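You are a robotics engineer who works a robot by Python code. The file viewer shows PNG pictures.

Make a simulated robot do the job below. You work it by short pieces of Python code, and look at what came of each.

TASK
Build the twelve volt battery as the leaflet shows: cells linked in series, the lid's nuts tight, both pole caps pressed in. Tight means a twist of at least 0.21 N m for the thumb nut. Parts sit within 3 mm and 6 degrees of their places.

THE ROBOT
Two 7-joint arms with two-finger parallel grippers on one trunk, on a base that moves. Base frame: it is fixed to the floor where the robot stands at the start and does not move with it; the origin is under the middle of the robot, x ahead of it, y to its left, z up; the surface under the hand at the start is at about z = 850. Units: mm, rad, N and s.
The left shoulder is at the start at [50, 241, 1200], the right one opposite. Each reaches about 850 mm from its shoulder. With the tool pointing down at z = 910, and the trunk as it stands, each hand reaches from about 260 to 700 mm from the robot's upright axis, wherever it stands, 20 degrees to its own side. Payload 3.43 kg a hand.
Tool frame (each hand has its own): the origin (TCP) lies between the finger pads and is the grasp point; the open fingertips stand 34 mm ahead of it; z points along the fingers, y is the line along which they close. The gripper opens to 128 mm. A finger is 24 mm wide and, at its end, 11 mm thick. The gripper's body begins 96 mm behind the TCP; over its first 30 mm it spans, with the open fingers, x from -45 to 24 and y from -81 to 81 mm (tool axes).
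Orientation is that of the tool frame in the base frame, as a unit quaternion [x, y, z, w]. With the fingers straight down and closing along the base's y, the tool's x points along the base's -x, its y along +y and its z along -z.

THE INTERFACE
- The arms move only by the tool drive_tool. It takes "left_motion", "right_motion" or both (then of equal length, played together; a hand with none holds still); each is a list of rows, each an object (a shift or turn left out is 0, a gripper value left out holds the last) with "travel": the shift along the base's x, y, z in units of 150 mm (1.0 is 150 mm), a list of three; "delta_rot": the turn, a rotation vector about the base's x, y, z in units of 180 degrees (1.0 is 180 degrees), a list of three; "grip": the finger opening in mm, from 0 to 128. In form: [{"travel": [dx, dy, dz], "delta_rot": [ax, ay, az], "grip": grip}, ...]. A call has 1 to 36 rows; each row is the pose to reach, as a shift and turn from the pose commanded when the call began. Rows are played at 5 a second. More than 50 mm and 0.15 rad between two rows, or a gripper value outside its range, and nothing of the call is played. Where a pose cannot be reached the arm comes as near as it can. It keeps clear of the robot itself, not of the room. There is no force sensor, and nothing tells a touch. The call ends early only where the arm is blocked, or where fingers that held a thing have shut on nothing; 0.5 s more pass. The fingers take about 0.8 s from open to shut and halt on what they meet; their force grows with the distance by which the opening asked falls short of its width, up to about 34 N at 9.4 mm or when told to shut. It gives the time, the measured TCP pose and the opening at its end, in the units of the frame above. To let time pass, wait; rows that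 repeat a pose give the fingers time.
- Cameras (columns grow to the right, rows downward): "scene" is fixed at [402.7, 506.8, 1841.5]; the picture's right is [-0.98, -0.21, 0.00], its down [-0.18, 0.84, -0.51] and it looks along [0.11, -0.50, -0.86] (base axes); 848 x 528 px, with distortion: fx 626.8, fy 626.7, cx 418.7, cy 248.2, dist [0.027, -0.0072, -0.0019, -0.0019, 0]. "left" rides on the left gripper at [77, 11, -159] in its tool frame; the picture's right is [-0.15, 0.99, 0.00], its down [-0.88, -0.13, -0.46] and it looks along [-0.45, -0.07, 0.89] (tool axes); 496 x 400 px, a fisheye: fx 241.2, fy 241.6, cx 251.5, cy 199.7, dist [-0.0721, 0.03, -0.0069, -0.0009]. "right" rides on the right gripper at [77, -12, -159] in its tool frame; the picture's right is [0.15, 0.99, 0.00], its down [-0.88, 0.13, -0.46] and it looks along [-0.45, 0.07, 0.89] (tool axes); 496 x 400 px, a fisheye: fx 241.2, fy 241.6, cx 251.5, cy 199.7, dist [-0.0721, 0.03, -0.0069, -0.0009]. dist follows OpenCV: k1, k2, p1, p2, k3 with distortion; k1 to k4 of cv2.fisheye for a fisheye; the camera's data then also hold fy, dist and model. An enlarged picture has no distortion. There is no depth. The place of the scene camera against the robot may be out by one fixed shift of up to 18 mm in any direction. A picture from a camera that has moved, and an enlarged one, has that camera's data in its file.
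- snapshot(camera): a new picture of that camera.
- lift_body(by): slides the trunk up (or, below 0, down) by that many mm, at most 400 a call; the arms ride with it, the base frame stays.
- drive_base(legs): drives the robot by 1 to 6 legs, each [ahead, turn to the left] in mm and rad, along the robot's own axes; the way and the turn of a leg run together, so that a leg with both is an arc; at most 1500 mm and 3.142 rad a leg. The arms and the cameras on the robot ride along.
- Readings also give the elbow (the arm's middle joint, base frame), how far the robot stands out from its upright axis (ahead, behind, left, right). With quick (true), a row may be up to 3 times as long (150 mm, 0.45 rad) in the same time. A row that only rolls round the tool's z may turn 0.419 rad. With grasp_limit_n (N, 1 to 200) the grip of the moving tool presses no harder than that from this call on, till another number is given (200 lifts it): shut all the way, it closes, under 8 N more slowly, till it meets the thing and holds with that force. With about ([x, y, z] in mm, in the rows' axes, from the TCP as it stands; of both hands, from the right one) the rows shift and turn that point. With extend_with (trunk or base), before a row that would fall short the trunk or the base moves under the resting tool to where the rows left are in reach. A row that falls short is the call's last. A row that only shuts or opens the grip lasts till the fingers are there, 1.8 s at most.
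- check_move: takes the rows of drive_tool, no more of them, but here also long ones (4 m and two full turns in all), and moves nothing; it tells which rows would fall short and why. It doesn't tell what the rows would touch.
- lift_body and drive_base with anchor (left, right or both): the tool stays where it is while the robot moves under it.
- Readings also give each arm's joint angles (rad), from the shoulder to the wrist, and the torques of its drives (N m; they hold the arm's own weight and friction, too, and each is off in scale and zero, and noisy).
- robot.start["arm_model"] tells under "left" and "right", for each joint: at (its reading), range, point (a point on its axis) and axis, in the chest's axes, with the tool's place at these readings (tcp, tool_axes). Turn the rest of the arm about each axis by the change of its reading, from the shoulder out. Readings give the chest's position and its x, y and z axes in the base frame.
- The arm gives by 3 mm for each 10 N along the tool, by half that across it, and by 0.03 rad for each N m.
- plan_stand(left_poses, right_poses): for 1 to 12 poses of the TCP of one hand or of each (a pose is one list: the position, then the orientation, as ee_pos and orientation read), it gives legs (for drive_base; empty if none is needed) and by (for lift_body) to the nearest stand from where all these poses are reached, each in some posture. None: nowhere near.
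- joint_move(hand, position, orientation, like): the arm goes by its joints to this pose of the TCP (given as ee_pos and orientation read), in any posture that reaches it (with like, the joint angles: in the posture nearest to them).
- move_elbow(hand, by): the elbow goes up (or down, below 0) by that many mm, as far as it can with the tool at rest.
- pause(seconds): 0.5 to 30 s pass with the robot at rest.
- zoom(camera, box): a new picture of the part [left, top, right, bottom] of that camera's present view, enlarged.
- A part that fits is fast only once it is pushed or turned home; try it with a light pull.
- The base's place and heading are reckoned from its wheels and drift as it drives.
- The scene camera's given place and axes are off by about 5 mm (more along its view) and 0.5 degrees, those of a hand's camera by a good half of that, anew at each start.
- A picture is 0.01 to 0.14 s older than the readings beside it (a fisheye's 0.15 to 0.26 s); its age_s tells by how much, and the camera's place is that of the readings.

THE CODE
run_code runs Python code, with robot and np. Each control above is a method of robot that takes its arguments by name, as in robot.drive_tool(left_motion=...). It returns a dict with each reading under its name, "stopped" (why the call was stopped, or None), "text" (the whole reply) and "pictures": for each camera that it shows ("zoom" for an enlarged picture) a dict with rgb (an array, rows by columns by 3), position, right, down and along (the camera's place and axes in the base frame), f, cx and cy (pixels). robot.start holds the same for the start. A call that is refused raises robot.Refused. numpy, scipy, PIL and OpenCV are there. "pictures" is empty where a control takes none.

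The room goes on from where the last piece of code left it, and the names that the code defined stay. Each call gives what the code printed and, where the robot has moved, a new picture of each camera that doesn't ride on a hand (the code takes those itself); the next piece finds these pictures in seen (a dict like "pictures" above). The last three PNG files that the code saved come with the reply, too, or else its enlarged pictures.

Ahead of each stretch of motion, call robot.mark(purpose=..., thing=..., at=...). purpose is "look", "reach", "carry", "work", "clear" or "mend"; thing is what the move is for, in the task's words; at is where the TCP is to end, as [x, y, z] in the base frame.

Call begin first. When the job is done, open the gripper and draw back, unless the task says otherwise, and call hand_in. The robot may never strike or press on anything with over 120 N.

Request:
begin()

```text
The code runs in /workdir/runs/start0.
clock: 0.0
left_ee_pos: [462.3, 211.8, 1174.1]
left_orientation: [0.0, 1.0, -0.001, 0.0]
left_gripper_width: 128.1
left_joint angles: [2.028, 0.7, -1.55, 1.555, -1.213, 1.883, -2.225]
left_joint torques: [11.72, -1.59, 6.31, -0.87, 0.04, 0.0, -0.13]
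left_elbow: [273.4, 427.5, 1311.3]
right_ee_pos: [411.6, -156.0, 1186.8]
right_orientation: [-0.001, 1.0, 0.0, 0.0]
right_gripper_width: 128.1
right_joint angles: [1.888, 0.6, -1.257, 1.695, -1.218, 2.011, -1.925]
right_joint torques: [11.73, -0.75, 5.17, -0.91, 0.19, 0.0, -0.06]
right_elbow: [301.6, -400.7, 1290.8]
trunk travel left (down, up): [-372.0, 29.0]
robot x, y, heading: [-0.8, 1.8, 0.004]
stands out: [509.0, 280.0, 488.0, 469.0]
chest position: [-0.9, -0.3, 1200.2]
chest axes: [[1.0, 0.0, 0.0], [0.0, 1.0, 0.0], [0.0, 0.0, 1.0]]
at 0 s; pictures: scene
```

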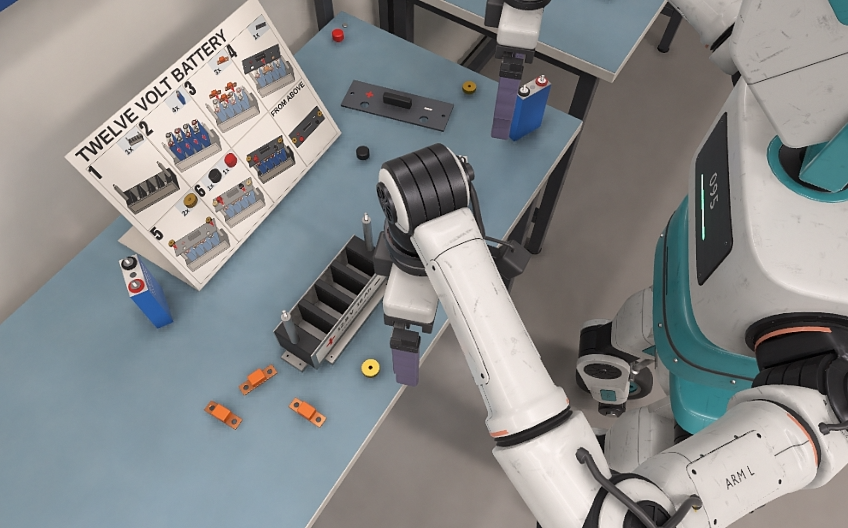

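```python
from PIL import Image
import cv2, json
print(robot.start.keys())
print(robot.start['arm_model'])
def save(p,name,scale=1):
    im=Image.fromarray(p['rgb'])
    if scale!=1: im=im.resize((int(im.width*scale),int(im.height*scale)),Image.LANCZOS)
    im.save(name)
z=robot.zoom(camera='scene',box=[60,0,350,295])
print(z['text']); print({k:(v if k!='rgb' else v.shape) for k,v in z['pictures']['zoom'].items()})
save(z['pictures']['zoom'],'z1.png')
l=robot.snapshot(camera='left'); r=robot.snapshot(camera='right')
print({k:(v if k!='rgb' else v.shape) for k,v in l['pictures']['left'].items()})
save(l['pictures']['left'],'l.png',2); save(r['pictures']['right'],'r.png',2)
```

```text
dict_keys(['stopped', 'text', 'clock', 'left_ee_pos', 'left_orientation', 'left_gripper_width', 'left_joint angles', 'left_joint torques', 'left_elbow', 'right_ee_pos', 'right_orientation', 'right_gripper_width', 'right_joint angles', 'right_joint torques', 'right_elbow', 'trunk travel left (down, up)', 'robot x, y, heading', 'stands out', 'chest position', 'chest axes', 'pictures', 'arm_model'])
{'left': {'at': [2.02737, 0.6997, -1.54985, 1.55439, -1.2137, 1.88373, -2.22582], 'range': [[-1.15192, 2.96706], [-0.40143, 2.56563], [-2.56563, 2.56563], [0.03491, 2.51327], [-2.86234, 2.86234], [-2.00713, 2.00713], [-3.00197, 3.00197]], 'point': [[50.0, 176.7, 0.0], [50.0, 241.1, 0.0], [113.9, 301.0, 31.4], [274.2, 425.5, 110.6], [343.5, 366.2, 146.9], [461.7, 212.3, 209.7], [461.7, 212.3, 154.7]], 'axis': [[0.0, -1.0, 0.0], [-0.4409, 0.0, 0.8975], [-0.6867, -0.6439, -0.3373], [0.4529, -0.016, -0.8914], [-0.5798, 0.7542, -0.3081], [0.7928, 0.6094, -0.0002], [0.0, 0.0003, 1.0]], 'slides': [False, False, False, False, False, False, False], 'tcp': [461.7, 212.3, -26.3], 'tool_axes': [[-1.0, -0.0003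, 0.0], [-0.0003, 1.0, -0.0003], [0.0, -0.0003, -1.0]]}, 'right': {'at': [1.88845, 0.60092, -1.25681, 1.69524, -1.21789, 2.00992, -1.92492], 'range': [[-1.15192, 2.96706], [-0.40143, 2.56563], [-2.56563, 2.56563], [0.03491, 2.51327], [-2.86234, 2.86234], [-2.00713, 2.00713], [-3.00197, 3.00197]], 'point': [[50.0, -176.8, 0.0], [50.0, -241.2, 0.0], [122.9, -293.7, 24.0], [301.2, -400.7, 89.1], [347.9, -328.6, 136.2], [411.9, -155.4, 223.1], [412.0, -155.4, 168.1]], 'axis': [[0.0, -1.0, 0.0], [0.3123, 0.0, -0.95], [0.7835, -0.5654, 0.2576], [-0.4629, -0.2547, 0.849], [0.3139, 0.8486, 0.4258], [-0.9379, 0.347, -0.0001], [0.0004, 0.0006, -1.0]], 'slides': [False, False, False, False, False, False, False], 'tcp': [412.0, -155.3, -12.9], 'tool_axes': [[-1.0, 0.0003, -0.0004], [0.0003, 1.0, 0.0006], [0.0004, 0.0006, -1.0]]}}
1.80 times; it has an f, cx and cy of its own
{'position': array([ 402.7,  506.8, 1841.5]), 'right': array([-0.9773, -0.2121,  0.    ]), 'down': array([-0.1822,  0.8397, -0.5115]), 'along': array([ 0.1085, -0.4999, -0.8593]), 'f': 1125.6, 'cx': 803.6, 'cy': 442.7, 'age_s': 0.078, 'rgb': (527, 848, 3)}
{'position': array([ 383.5,  223.2, 1333.4]), 'right': array([1.467e-01, 9.892e-01, 1.000e-04]), 'down': array([ 0.8812, -0.1307,  0.4544]), 'along': array([ 0.4495, -0.0666, -0.8908]), 'f': 241.2, 'cx': 251.5, 'cy': 199.7, 'fy': 241.6, 'dist': array([-0.0721,  0.03  , -0.0069, -0.0009]), 'model': 'fisheye', 'age_s': 0.184, 'rgb': (400, 496, 3)}
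at 0 s; pictures: z1.png, l.png, r.png
```

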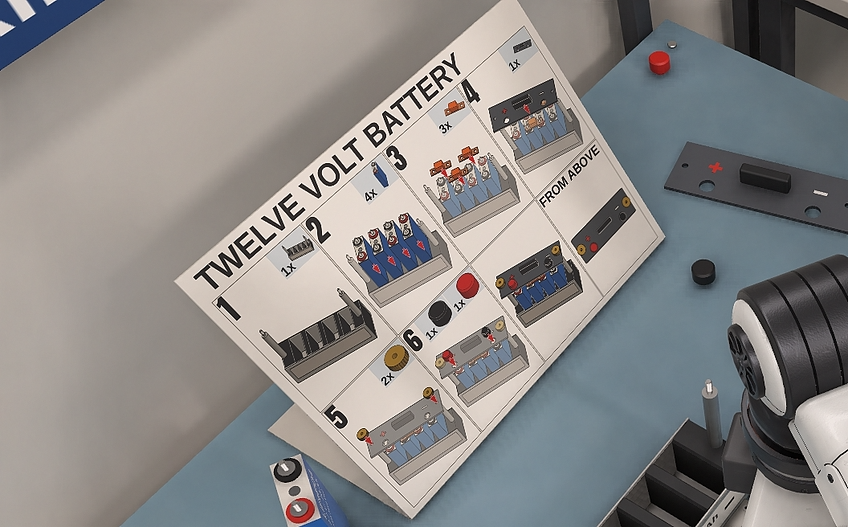

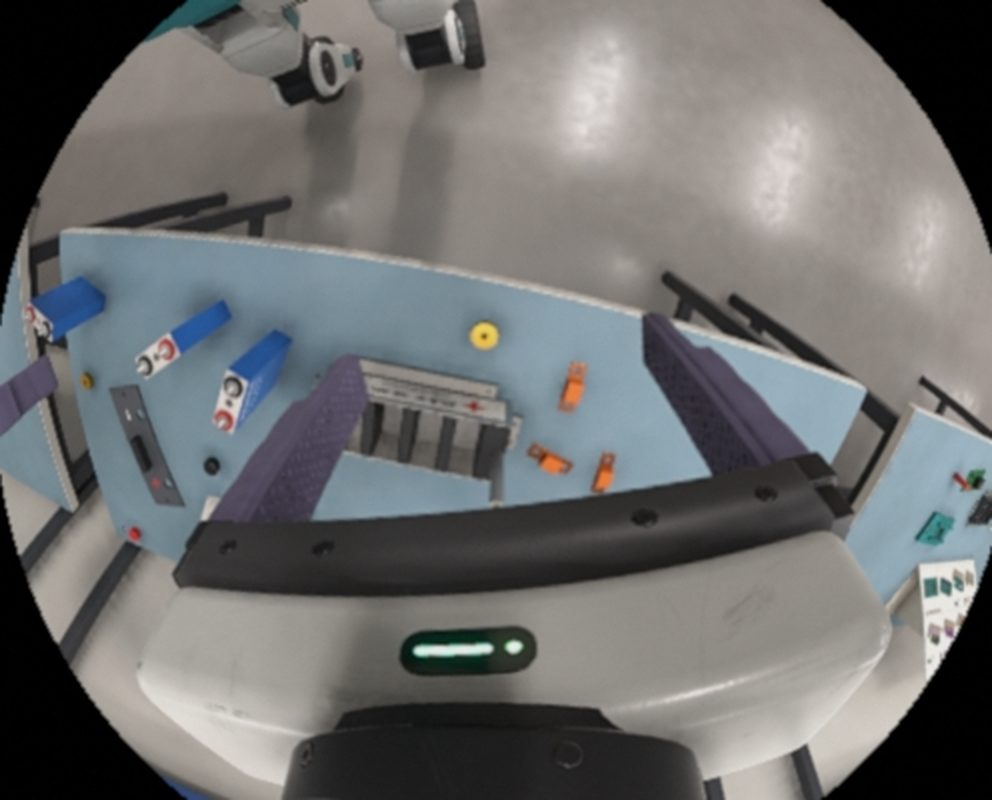

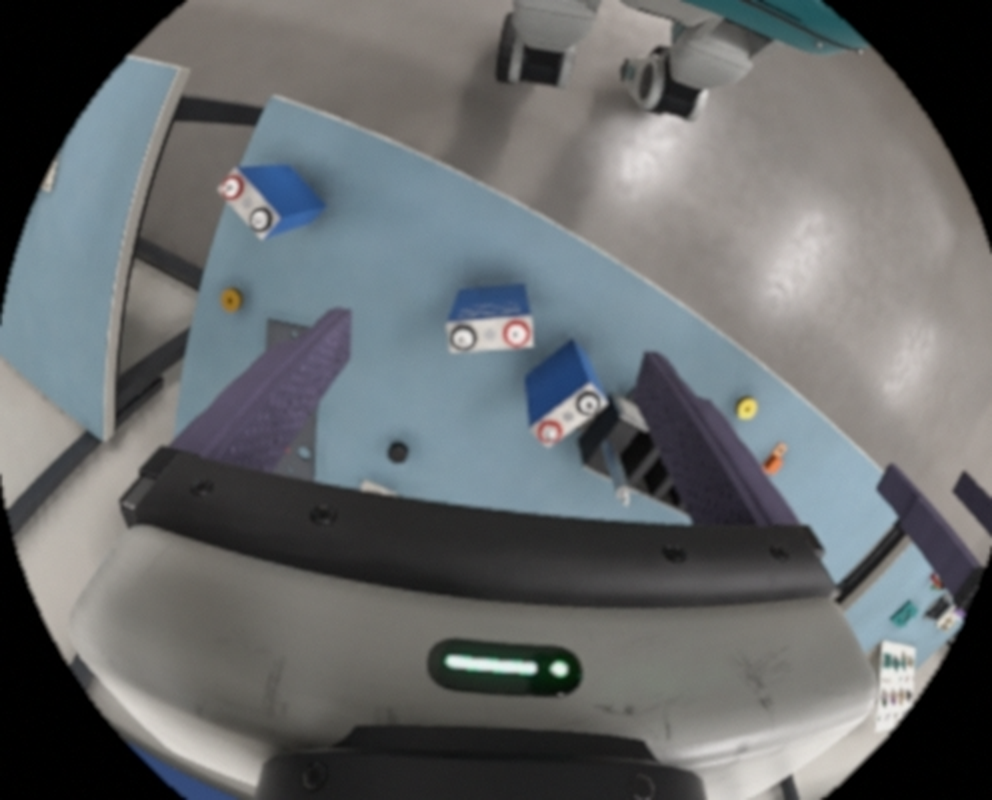

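```python
L0=l['pictures']['left']; R0=r['pictures']['right']; S0=robot.start['pictures']['scene']
def zm(cam,box,name=None):
    z=robot.zoom(camera=cam,box=box)
    p=z['pictures']['zoom']
    if name: save(p,name)
    return p
a=zm('scene',[140,85,240,180],'z1.png')
b=zm('scene',[185,50,275,140],'z2.png')
c=zm('scene',[225,15,305,105],'z3.png')
```

```text
at 0 s; pictures: z1.png, z2.png, z3.png
```

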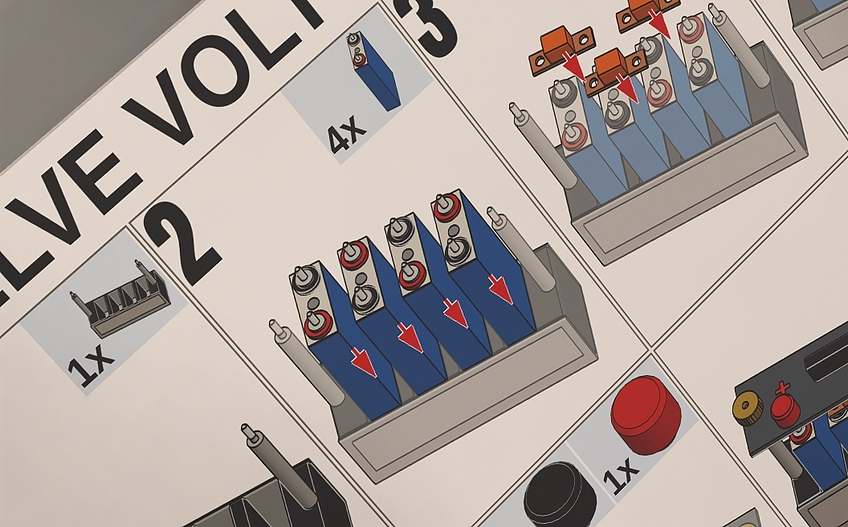

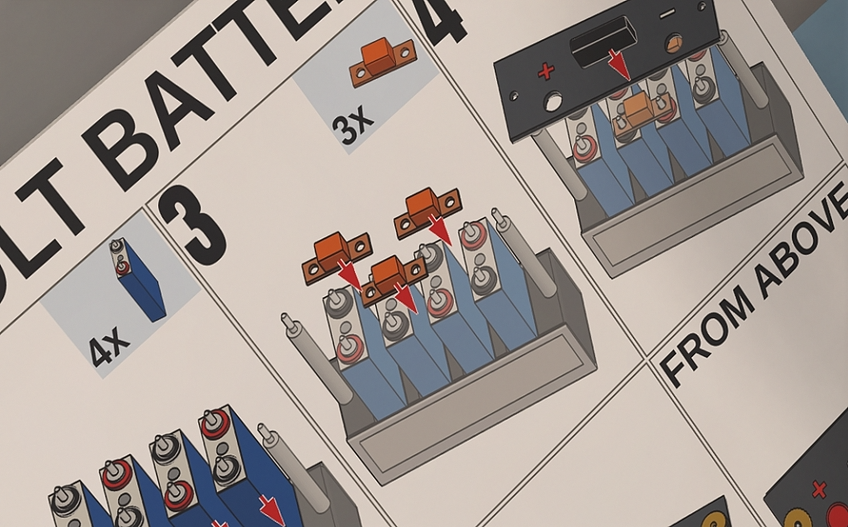

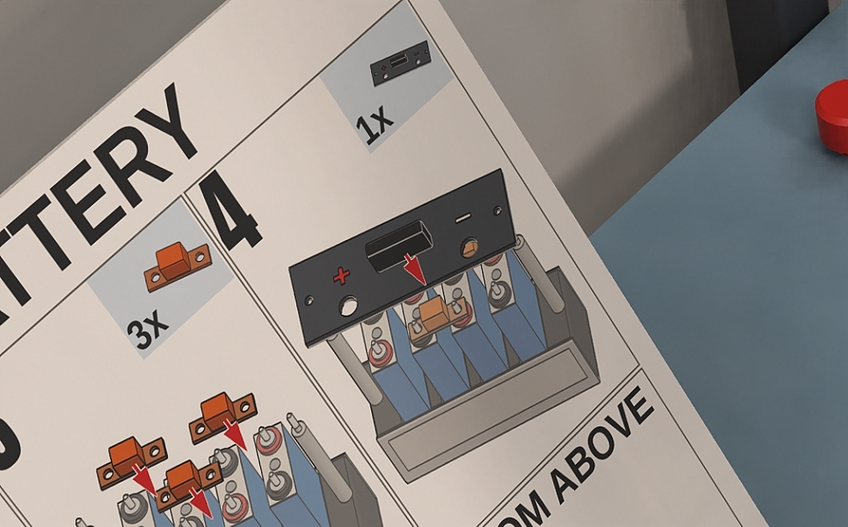

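```python
a=zm('scene',[80,125,190,225],'z1.png')
b=zm('scene',[145,150,275,280],'z2.png')
c=zm('scene',[240,90,340,190],'z3.png')
```

```text
at 0 s; pictures: z1.png, z2.png, z3.png
```

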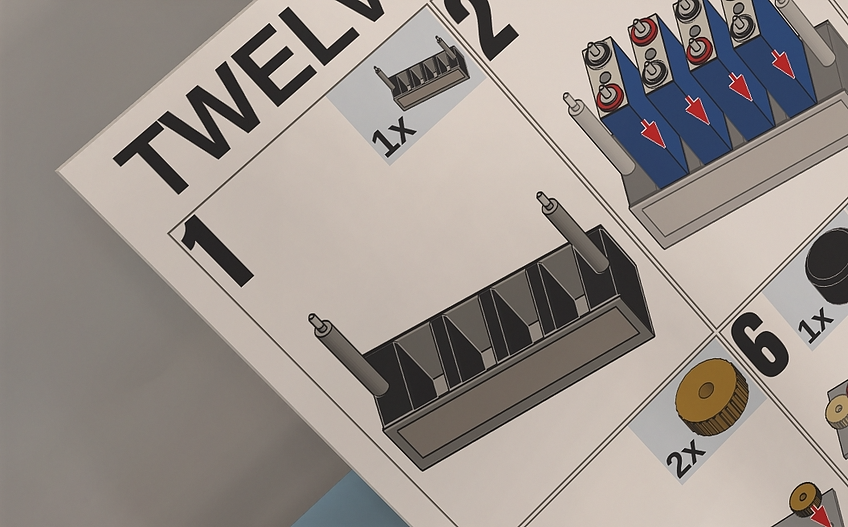

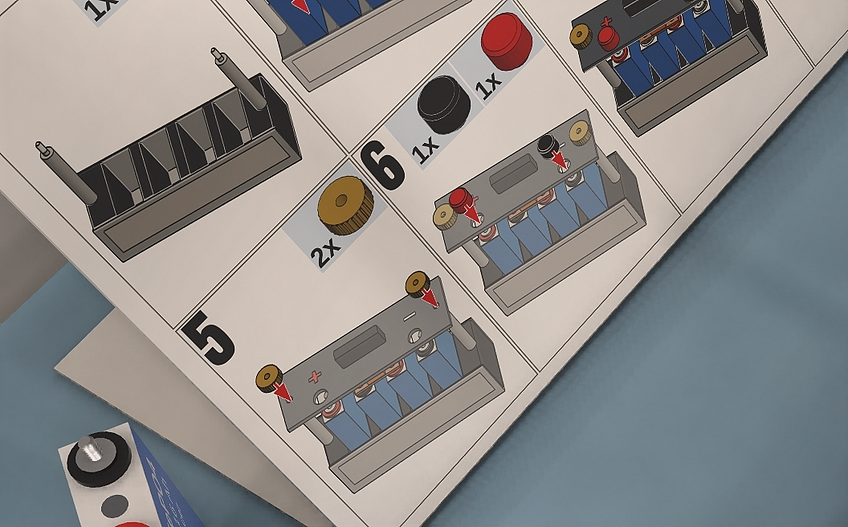

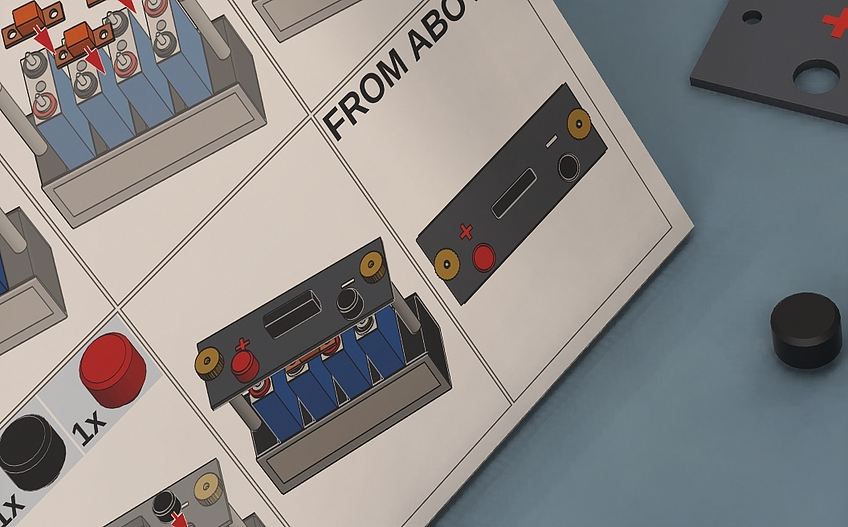

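```python
Zcase=zm('scene',[260,200,410,385],'z1.png')
Zlinks=zm('scene',[195,345,395,445],'z2.png')
Zlid=zm('scene',[320,15,490,170],'z3.png')
```

```text
at 0 s; pictures: z1.png, z2.png, z3.png
```

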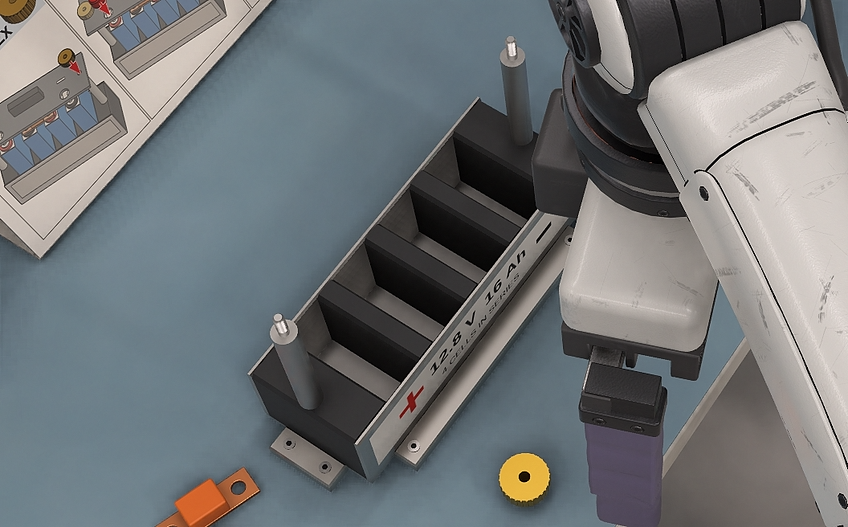

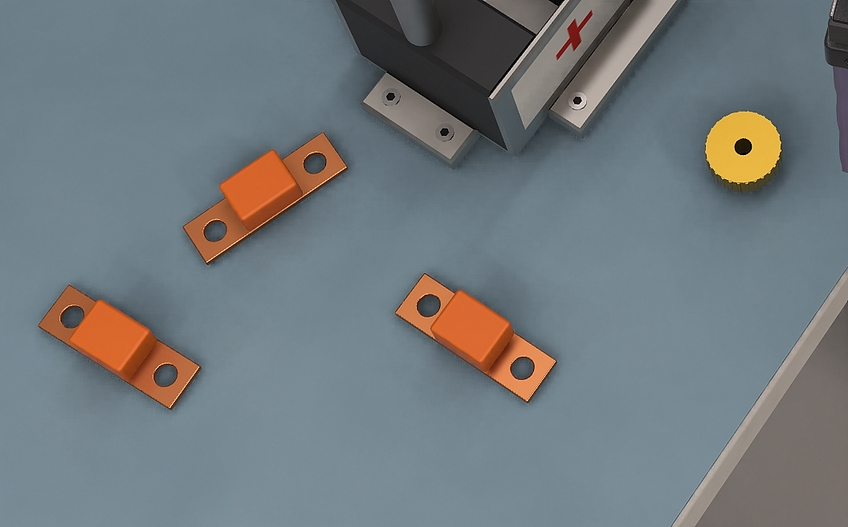

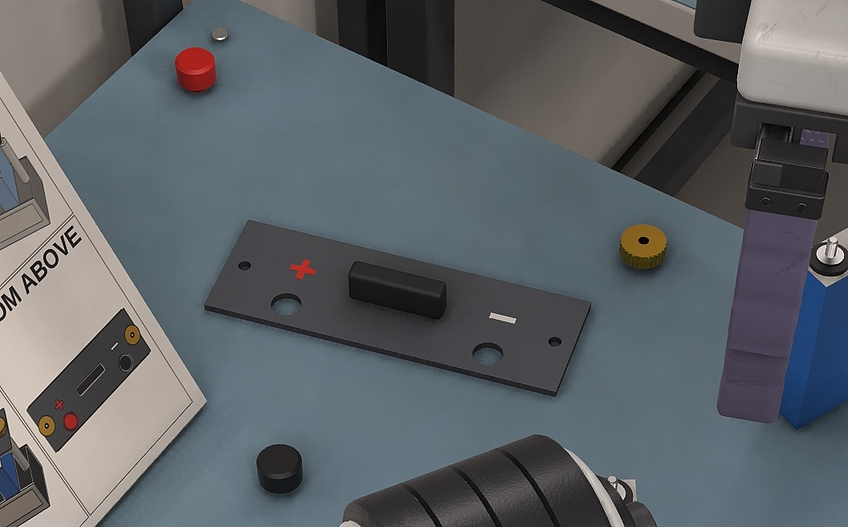

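```python
from scipy.spatial.transform import Rotation as Rot, Slerp
from scipy.optimize import least_squares
np.set_printoptions(precision=3,suppress=True,linewidth=160)
def camR(p):
    M=np.array([p['right'],p['down'],p['along']],float).T
    u,s,vt=np.linalg.svd(M); return u@vt
def ray(p,u,v):
    f=p['f']; fy=p.get('fy',f)
    K=np.array([[f,0,p['cx']],[0,fy,p['cy']],[0,0,1.]])
    pt=np.array([[[u,v]]],float)
    if p.get('model')=='fisheye': x,y=cv2.fisheye.undistortPoints(pt,K,np.array(p['dist'],float))[0,0]
    elif 'dist' in p: x,y=cv2.undistortPoints(pt,K,np.array(p['dist'],float))[0,0]
    else: x,y=(u-p['cx'])/f,(v-p['cy'])/fy
    d=camR(p)@np.array([x,y,1.]); return np.array(p['position'],float),d/np.linalg.norm(d)
def proj(p,X):
    X=np.atleast_2d(np.array(X,float)); Xc=(X-p['position'])@camR(p)
    f=p['f']; fy=p.get('fy',f)
    K=np.array([[f,0,p['cx']],[0,fy,p['cy']],[0,0,1.]])
    if p.get('model')=='fisheye': return cv2.fisheye.projectPoints(Xc[:,None,:],np.zeros(3),np.zeros(3),K,np.array(p['dist'],float))[0][:,0]
    return cv2.projectPoints(Xc,np.zeros(3),np.zeros(3),K,np.array(p.get('dist',[0]*5),float))[0][:,0]
def atz(p,u,v,z):
    o,d=ray(p,u,v); return o+d*(z-o[2])/d[2]
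def tri(*obs):
    A=np.zeros((3,3)); b=np.zeros(3); rs=[ray(*o) for o in obs]
    for o,d in rs:
        M=np.eye(3)-np.outer(d,d); A+=M; b+=M@o
    X=np.linalg.solve(A,b)
    return X,[round(float(np.linalg.norm(np.cross(X-o,d))),2) for o,d in rs]
print({k:(v if k!='rgb' else v.shape) for k,v in S0.items()})
ZL=zm('left',[150,150,320,270],'z1.png')
ZR=zm('right',[210,130,340,260],'z2.png')
ZR2=zm('right',[90,70,220,245],'z3.png')
for p in (ZL,ZR,ZR2): print({k:(v if k!='rgb' else v.shape) for k,v in p.items()})
```

```text
{'position': array([ 402.7,  506.8, 1841.5]), 'right': array([-0.977, -0.212,  0.   ]), 'down': array([-0.182,  0.84 , -0.511]), 'along': array([ 0.108, -0.5  , -0.859]), 'f': 626.8, 'cx': 418.7, 'cy': 248.2, 'fy': 626.7, 'dist': array([ 0.027, -0.007, -0.002, -0.002,  0.   ]), 'model': 'radial', 'age_s': 0.078, 'rgb': (528, 848, 3)}
{'position': array([ 383.5,  223.2, 1333.4]), 'right': array([0.147, 0.989, 0.   ]), 'down': array([ 0.881, -0.131,  0.454]), 'along': array([ 0.45 , -0.067, -0.891]), 'f': 639.0, 'cx': 301.2, 'cy': 215.8, 'age_s': 0.184, 'rgb': (496, 496, 3)}
{'position': array([ 332.9, -167.9, 1344.8]), 'right': array([-0.147,  0.989, -0.001]), 'down': array([0.88 , 0.131, 0.456]), 'along': array([ 0.451,  0.067, -0.89 ]), 'f': 843.5, 'cx': 154.0, 'cy': 266.8, 'age_s': 0.205, 'rgb': (496, 496, 3)}
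{'position': array([ 332.9, -167.9, 1344.8]), 'right': array([-0.147,  0.989, -0.001]), 'down': array([0.88 , 0.131, 0.456]), 'along': array([ 0.451,  0.067, -0.89 ]), 'f': 487.8, 'cx': 518.3, 'cy': 381.2, 'age_s': 0.205, 'rgb': (496, 496, 3)}
at 0 s; pictures: z1.png, z2.png, z3.png
```

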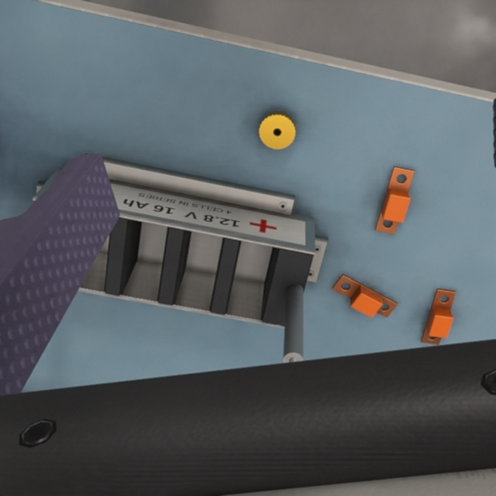

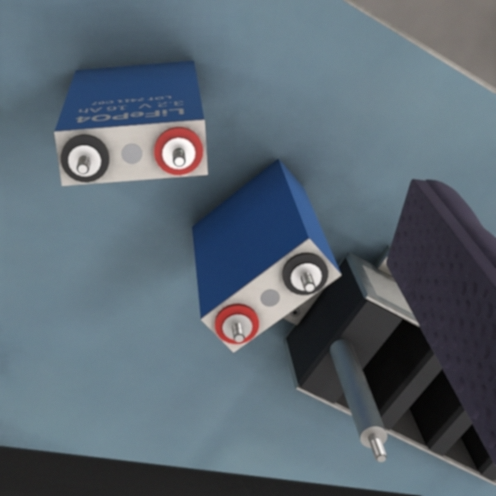

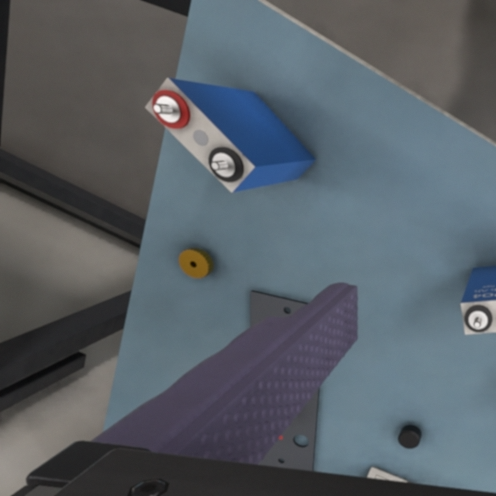

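```python
print('nutA',tri((Zlinks,743,147),(ZL,277,132),(R0,747/2,408/2)))
print('nutB',tri((Zlid,643.5,240.5),(ZR2,193,264),(L0,86/2,381/2)))
print('black',tri((Zlid,279,461),(ZR2,408,438),(L0,211/2,467/2)))
print('red',tri((Zlid,195,61),(L0,134/2,534/2)))
print('link1a',tri((Zlinks,522,367),(ZL,401.5,178)))
print('link2a',tri((Zlinks,314,162),(ZL,346.5,286)))
print('link3a',tri((Zlinks,165,374),(ZL,443.5,299)))
print('screw',tri((Zlinks,577,100),(ZL,283,206)))
print('postR',tri((Zcase,510,39),(ZR,381,457)))
print('postL',tri((Zcase,277,317),(ZL,293,363)))
print('cellA red',tri((ZR,238,337),(L0,223/2,421/2)))
print('cellA blk',tri((ZR,310,287),(L0,231/2,388/2)))
print('cellB red',tri((ZR,179,161),(L0,164/2,351/2)))
print('cellB blk',tri((ZR,83,168),(L0,142/2,367/2)))
print('cellC red',tri((ZR2,157,108),(S0,543,76)))
print('cellC blk',tri((ZR2,215,165),(S0,526,80)))
print('cellD',atz(S0,126,261,960),atz(S0,134,283,960))
```

```text
nutA (array([549.441, 177.924, 859.529]), [6.75, 2.81, 4.16])
nutB (array([ 502.675, -485.62 ,  845.139]), [9.76, 4.51, 6.23])
black (array([ 678.791, -255.01 ,  854.751]), [10.57, 4.22, 7.05])
red (array([ 851.426, -640.961,  805.906]), [1.17, 1.17])
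link1a (array([613.672, 272.362, 840.868]), [4.96, 4.96])
link2a (array([718.274, 212.661, 835.129]), [5.79, 5.79])
link3a (array([746.217, 302.329, 834.232]), [4.84, 4.84])
screw (array([622.703, 168.951, 845.03 ]), [5.3, 5.3])
postR (array([ 597.959,  -15.926, 1011.955]), [6.28, 6.28])
postL (array([681.198, 166.815, 982.239]), [8.87, 8.87])
cellA red (array([553.779, -90.243, 968.881]), [3.42, 3.42])
cellA blk (array([518.726, -60.677, 971.529]), [2.75, 2.75])
cellB red (array([ 464.895, -136.182,  968.039]), [1.67, 1.67])
cellB blk (array([ 474.886, -180.495,  967.971]), [1.84, 1.84])
cellC red (array([ 357.454, -390.403, 1003.132]), [4.72, 4.72])
cellC blk (array([ 384.833, -349.435, 1024.083]), [7.48, 7.48])
cellD [967.606 117.384 960.   ] [937.837 151.647 960.   ]
at 0 s; pictures: none, as the robot has not moved
```

```python
def zc(cam,u,v,h,name=None):
    if cam=='scene':
        box=[u-h*848/528,v-h,u+h*848/528,v+h]; W,H=848,528
    else:
        box=[u-h,v-h,u+h,v+h]; W,H=496,400
    box=[int(round(max(0,box[0]))),int(round(max(0,box[1]))),int(round(min(W,box[2]))),int(round(min(H,box[3])))]
    return zm(cam,box,name)
from PIL import ImageDraw
def show(p,name,scale=2,pts=None,crop=None,grid=0,lines=None,gamma=1):
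    a=p['rgb']
    if gamma!=1: a=(255*(a/255.)**gamma).astype(np.uint8)
    im=Image.fromarray(a)
    x0=y0=0
    if crop: im=im.crop(crop); x0,y0=crop[:2]
    im=im.resize((int(im.width*scale),int(im.height*scale)),Image.BICUBIC)
    d=ImageDraw.Draw(im)
    T=lambda u,v:((u-x0+.5)*scale-.5,(v-y0+.5)*scale-.5)
    if pts is not None:
        for u,v in pts:
            x,y=T(u,v); d.line([x-4,y,x+4,y],fill=(0,255,0)); d.line([x,y-4,x,y+4],fill=(0,255,0))
    if lines is not None:
        for ln in lines: d.line([T(*q) for q in ln],fill=(0,255,0))
    im.save(name)
S_links=zc('scene',265,398,44,'z1.png')
S_post=zc('scene',325,345,44,'z2.png')
L_links=zc('left',283,213,36); show(L_links,'z3.png',2)
print(S_links['f'],L_links['f'])
```

```text
3751.4 1584.0
at 0 s; pictures: z1.png, z2.png, z3.png
```

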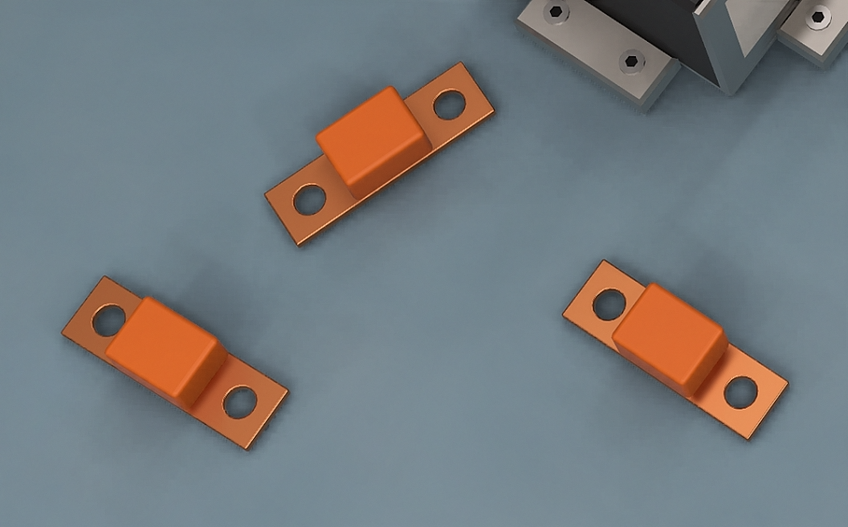

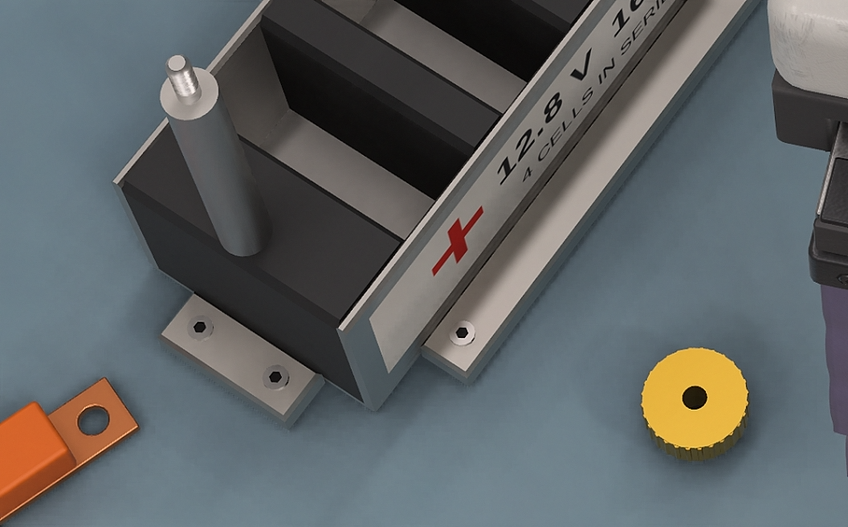

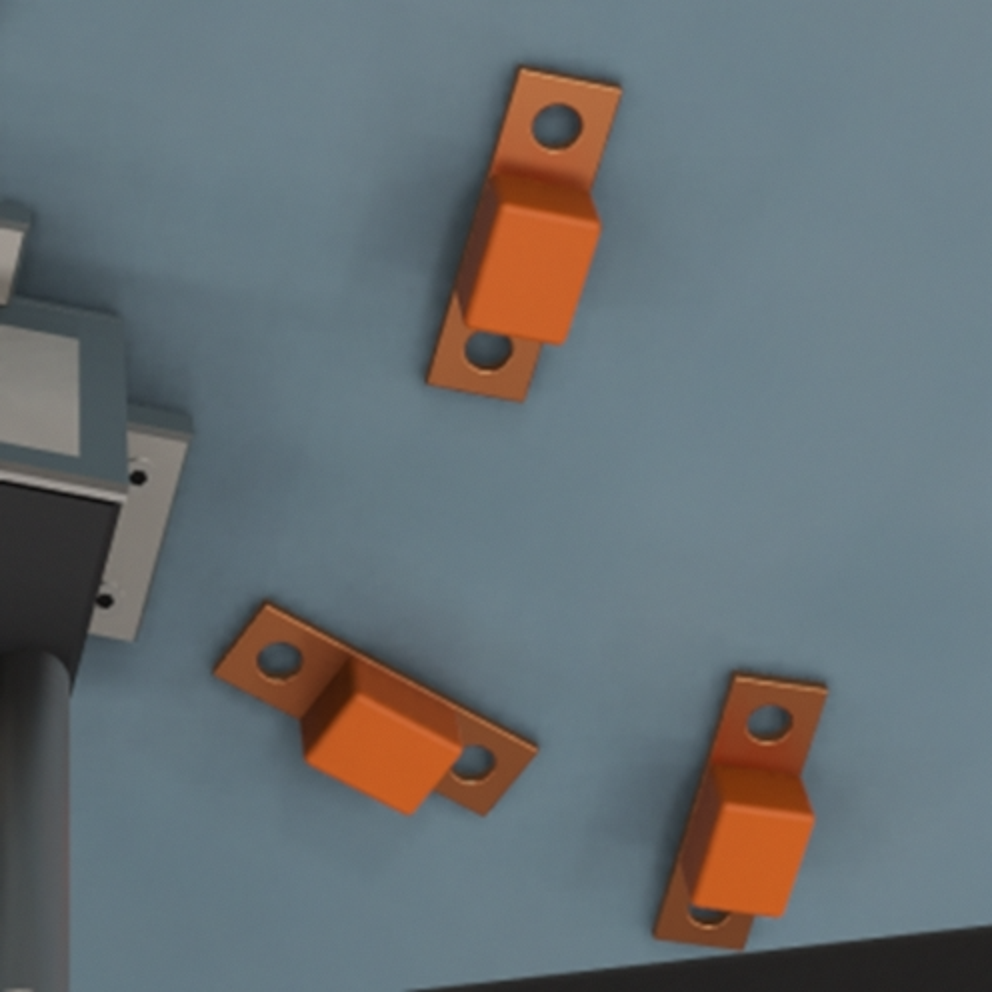

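```python
OBS=[]
def ob(name,cam,p,u,v,s=1,w=1):
    OBS.append((name,cam,p,(u+.5)/s-.5,(v+.5)/s-.5,w))
for n,u,v in [('l1a',741,392),('l1b',609,304),('l2a',449,104),('l2b',309.5,199.5),('l3a',240,402),('l3b',109,320)]: ob(n,'scene',S_links,u,v)
for n,u,v in [('postLtip',177,63),('postLsh',189,93),('nutA',694,397.5),('s1',200,327.5),('s2',275.5,377),('s3',462,332),('FLtop',342,330),('BLtop',113,181),('FLbot',377,411)]: ob(n,'scene',S_post,u,v)
for n,u,v in [('l1a',557,126),('l1b',488,349),('l2a',279,660),('l2b',471,762),('l3a',769,722),('s2',138,477),('s1',105,600),('FLtop',127,491),('FLbot',120,314)]: ob(n,'left',L_links,u,v,2)
L_case=zc('left',218,203,45); show(L_case,'z1.png',2)
L_cells=zc('left',105,195,45); show(L_cells,'z2.png',2)
R_cellA=zc('right',295,212,42); show(R_cellA,'z3.png',2)
```

```text
at 0 s; pictures: z1.png, z2.png, z3.png
```

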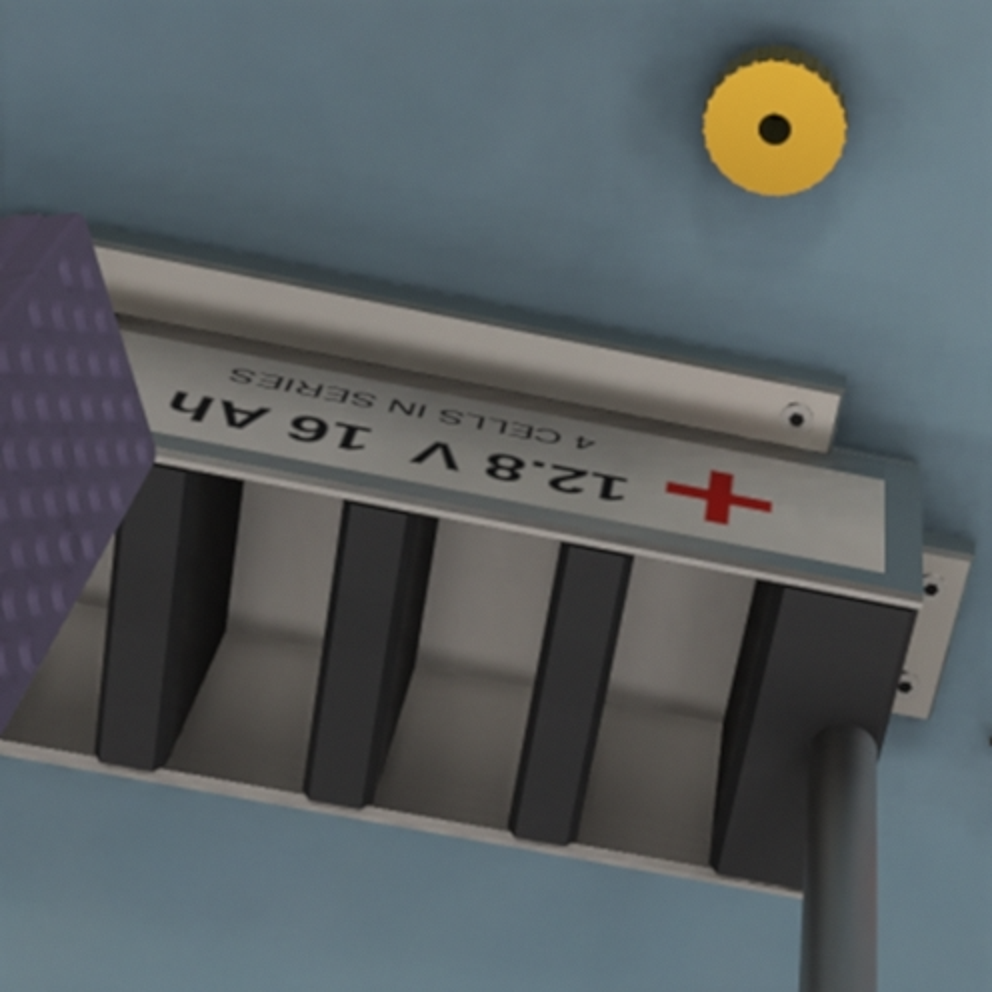

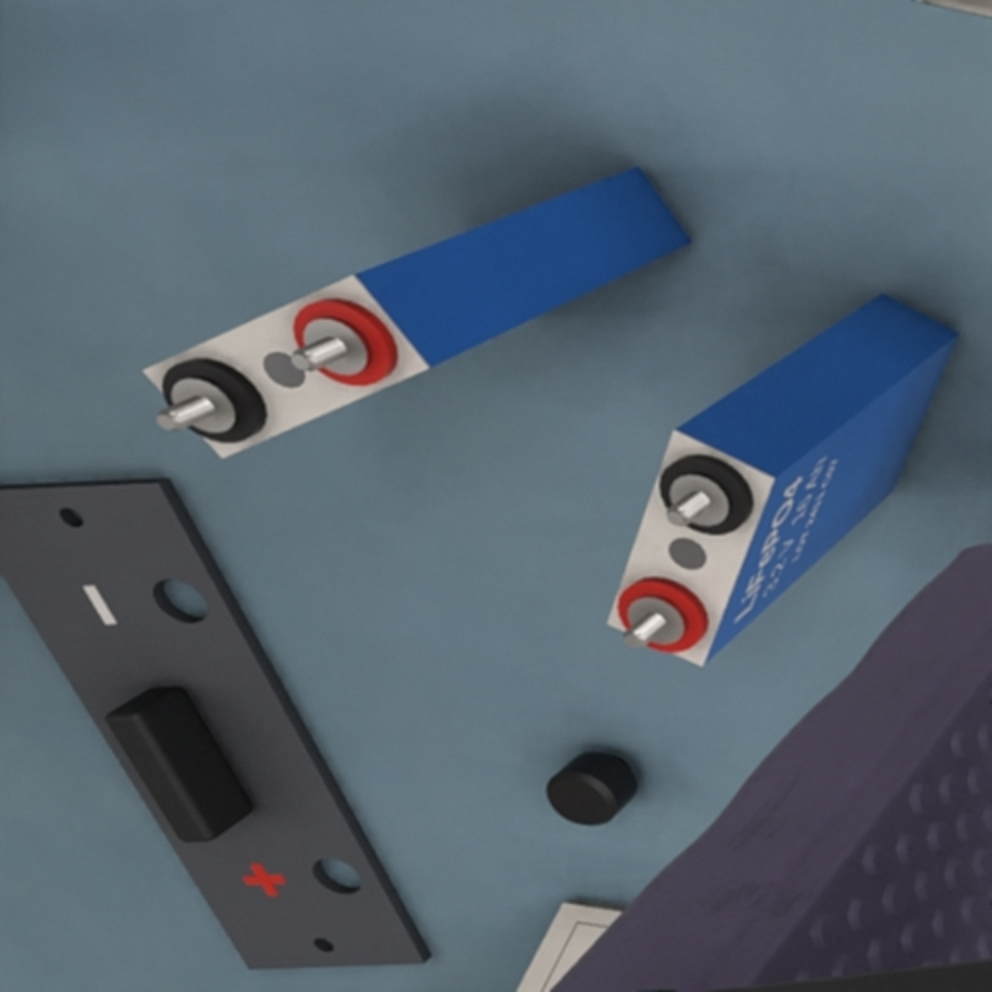

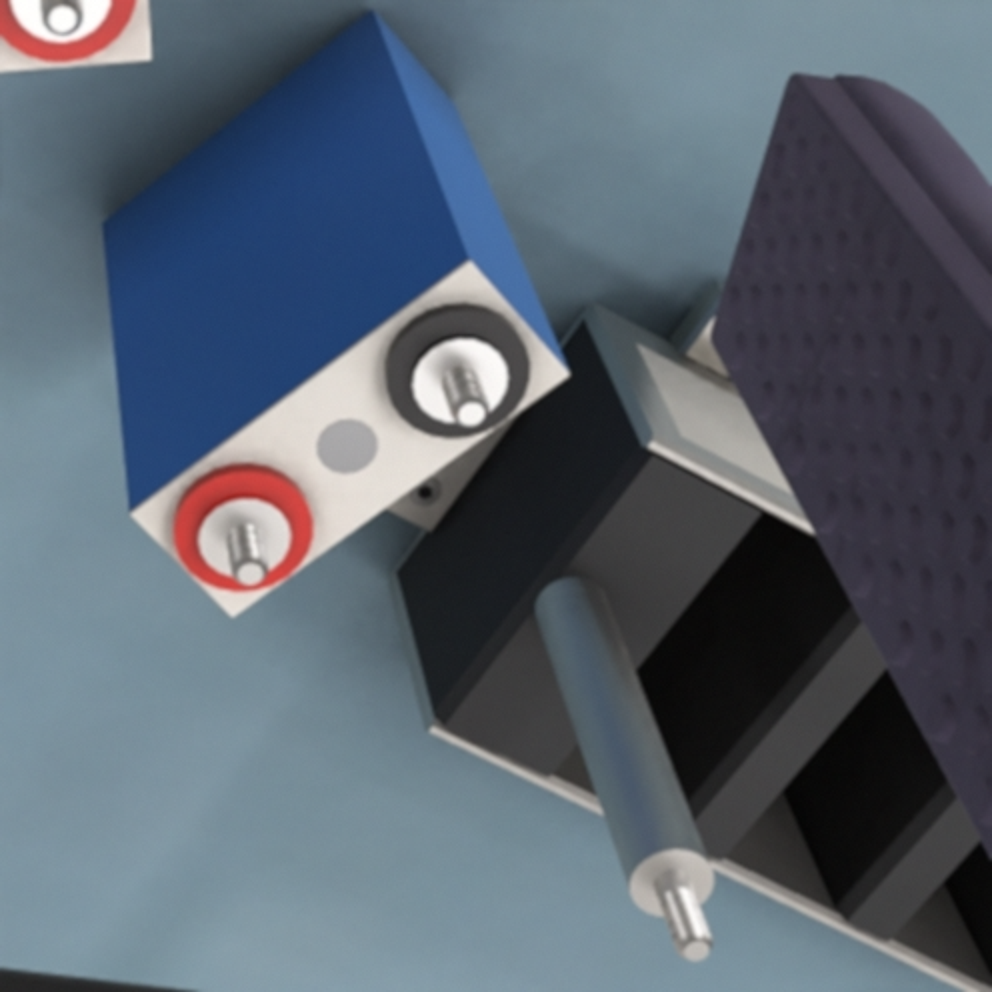

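```python
for n,u,v in [('nutA',774.5,129),('s3',796,418),('plus',719,497.5)]: ob(n,'left',L_case,u,v,2)
# cell corners: A1 = black end near side(-y side), A2 black end far(+y) ; A3 red end +y ; A4 red end -y
for n,u,v in [('A1',676,430),('A2',775,478),('A3',704,667),('A4',607,624),('A1b',884,293),('A2b',959,334),('Av',687,553),('Ablk',676,517),('Ared',634,639),
              ('B1',356,275),('B2',430,367),('B3',222,459),('B4',143,371),('B1b',639,166),('B2b',691,241),('Bred',301,361),('Bblk',167,420),
              ('blackcap',585,791),('lid_hm',71,517),('lid_hp',323,944),('lid_minus',100,605),('lid_plus',264,880)]: ob(n,'left',L_cells,u,v,2)
for n,u,v in [('A1',470,260),('A2',571,374),('A3',233,618),('A4',131,513),('A1b',374,9),('A4b',103,225),('Av',347,446),('Ablk',471,413),('Ared',250,573),
              ('postRtip',695,949),('postRsh',671,884),('FRtop',650,442),('BRtop',430,733),('FRbot',594,303)]: ob(n,'right',R_cellA,u,v,2)
R_cellB=zc('right',245,160,40); show(R_cellB,'z1.png',2)
R_cellC=zc('right',135,120,45); show(R_cellC,'z2.png',2)
S_lid=zc('scene',410,103,44,'z3.png')
```

```text
at 0 s; pictures: z1.png, z2.png, z3.png
```

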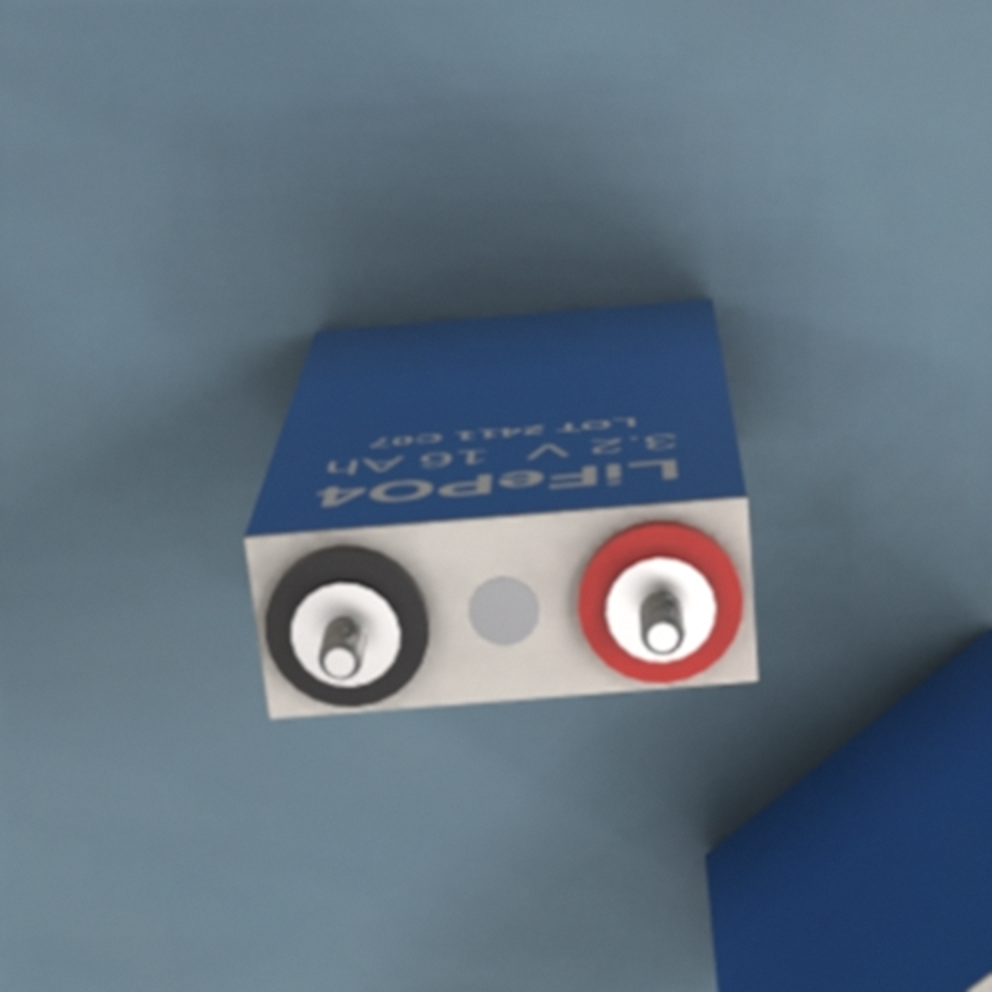

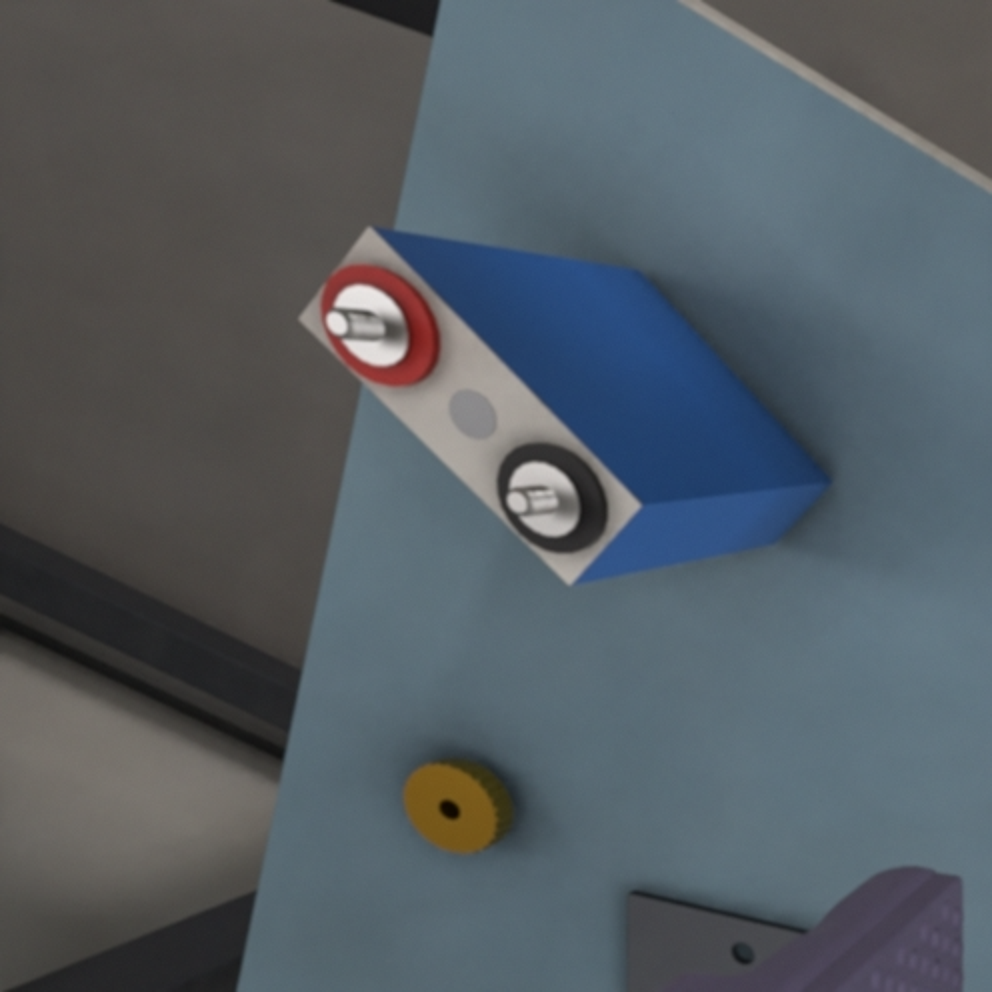

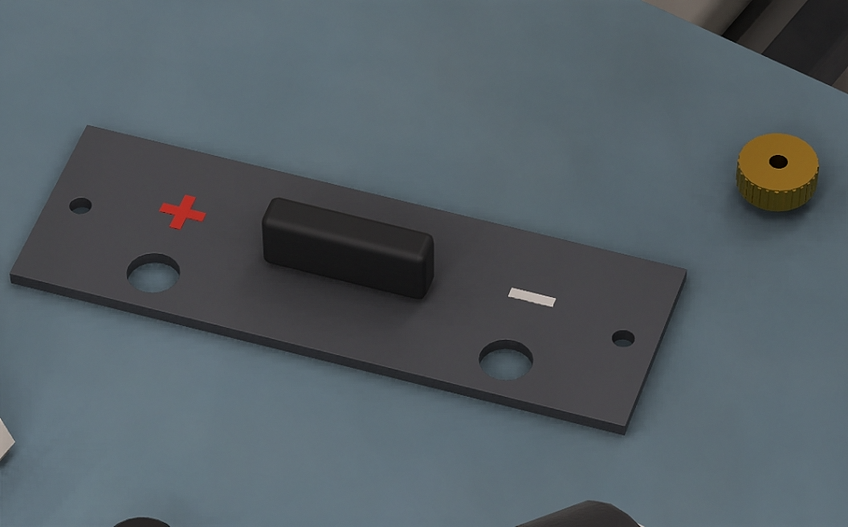

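```python
for n,u,v in [('B1',747,497),('B2',760,681),('B3',271,719),('B4',244,538),('B1b',712,298),('B4b',317,331),('Bred',662,637),('Bblk',339,662),('Bv',504,610)]: ob(n,'right',R_cellB,u,v,2)
for n,u,v in [('C1',371,226),('C2',298,319),('C3',571,586),('C4',643,505),('C1b',637,269),('C4b',832,482),('Cred',337,323),('Cblk',517,501),('Cv',473,414),('nutB',449.5,809),('lid_hm',743,953)]: ob(n,'right',R_cellC,u,v,2)
for n,u,v in [('nutB',778.5,161.5),('lid_hm',623,338.5),('lid_hp',80.5,205.5),('lid_plus',183,212),('lid_minus',532,297.5),('lid_Hp',153.5,272.5),('lid_Hm',506,359.5),
              ('lid_c1',87,125),('lid_c2',687,269),('lid_c3',626,427),('lid_c4',10,275)]: ob(n,'scene',S_lid,u,v)
ob('plus','scene',S_post,458,241)
S_cellC=zc('scene',525,108,44,'z1.png')
S_cellD=zc('scene',146,290,44,'z2.png')
S_postR=zc('scene',350,250,44,'z3.png')
```

```text
at 0 s; pictures: z1.png, z2.png, z3.png
```

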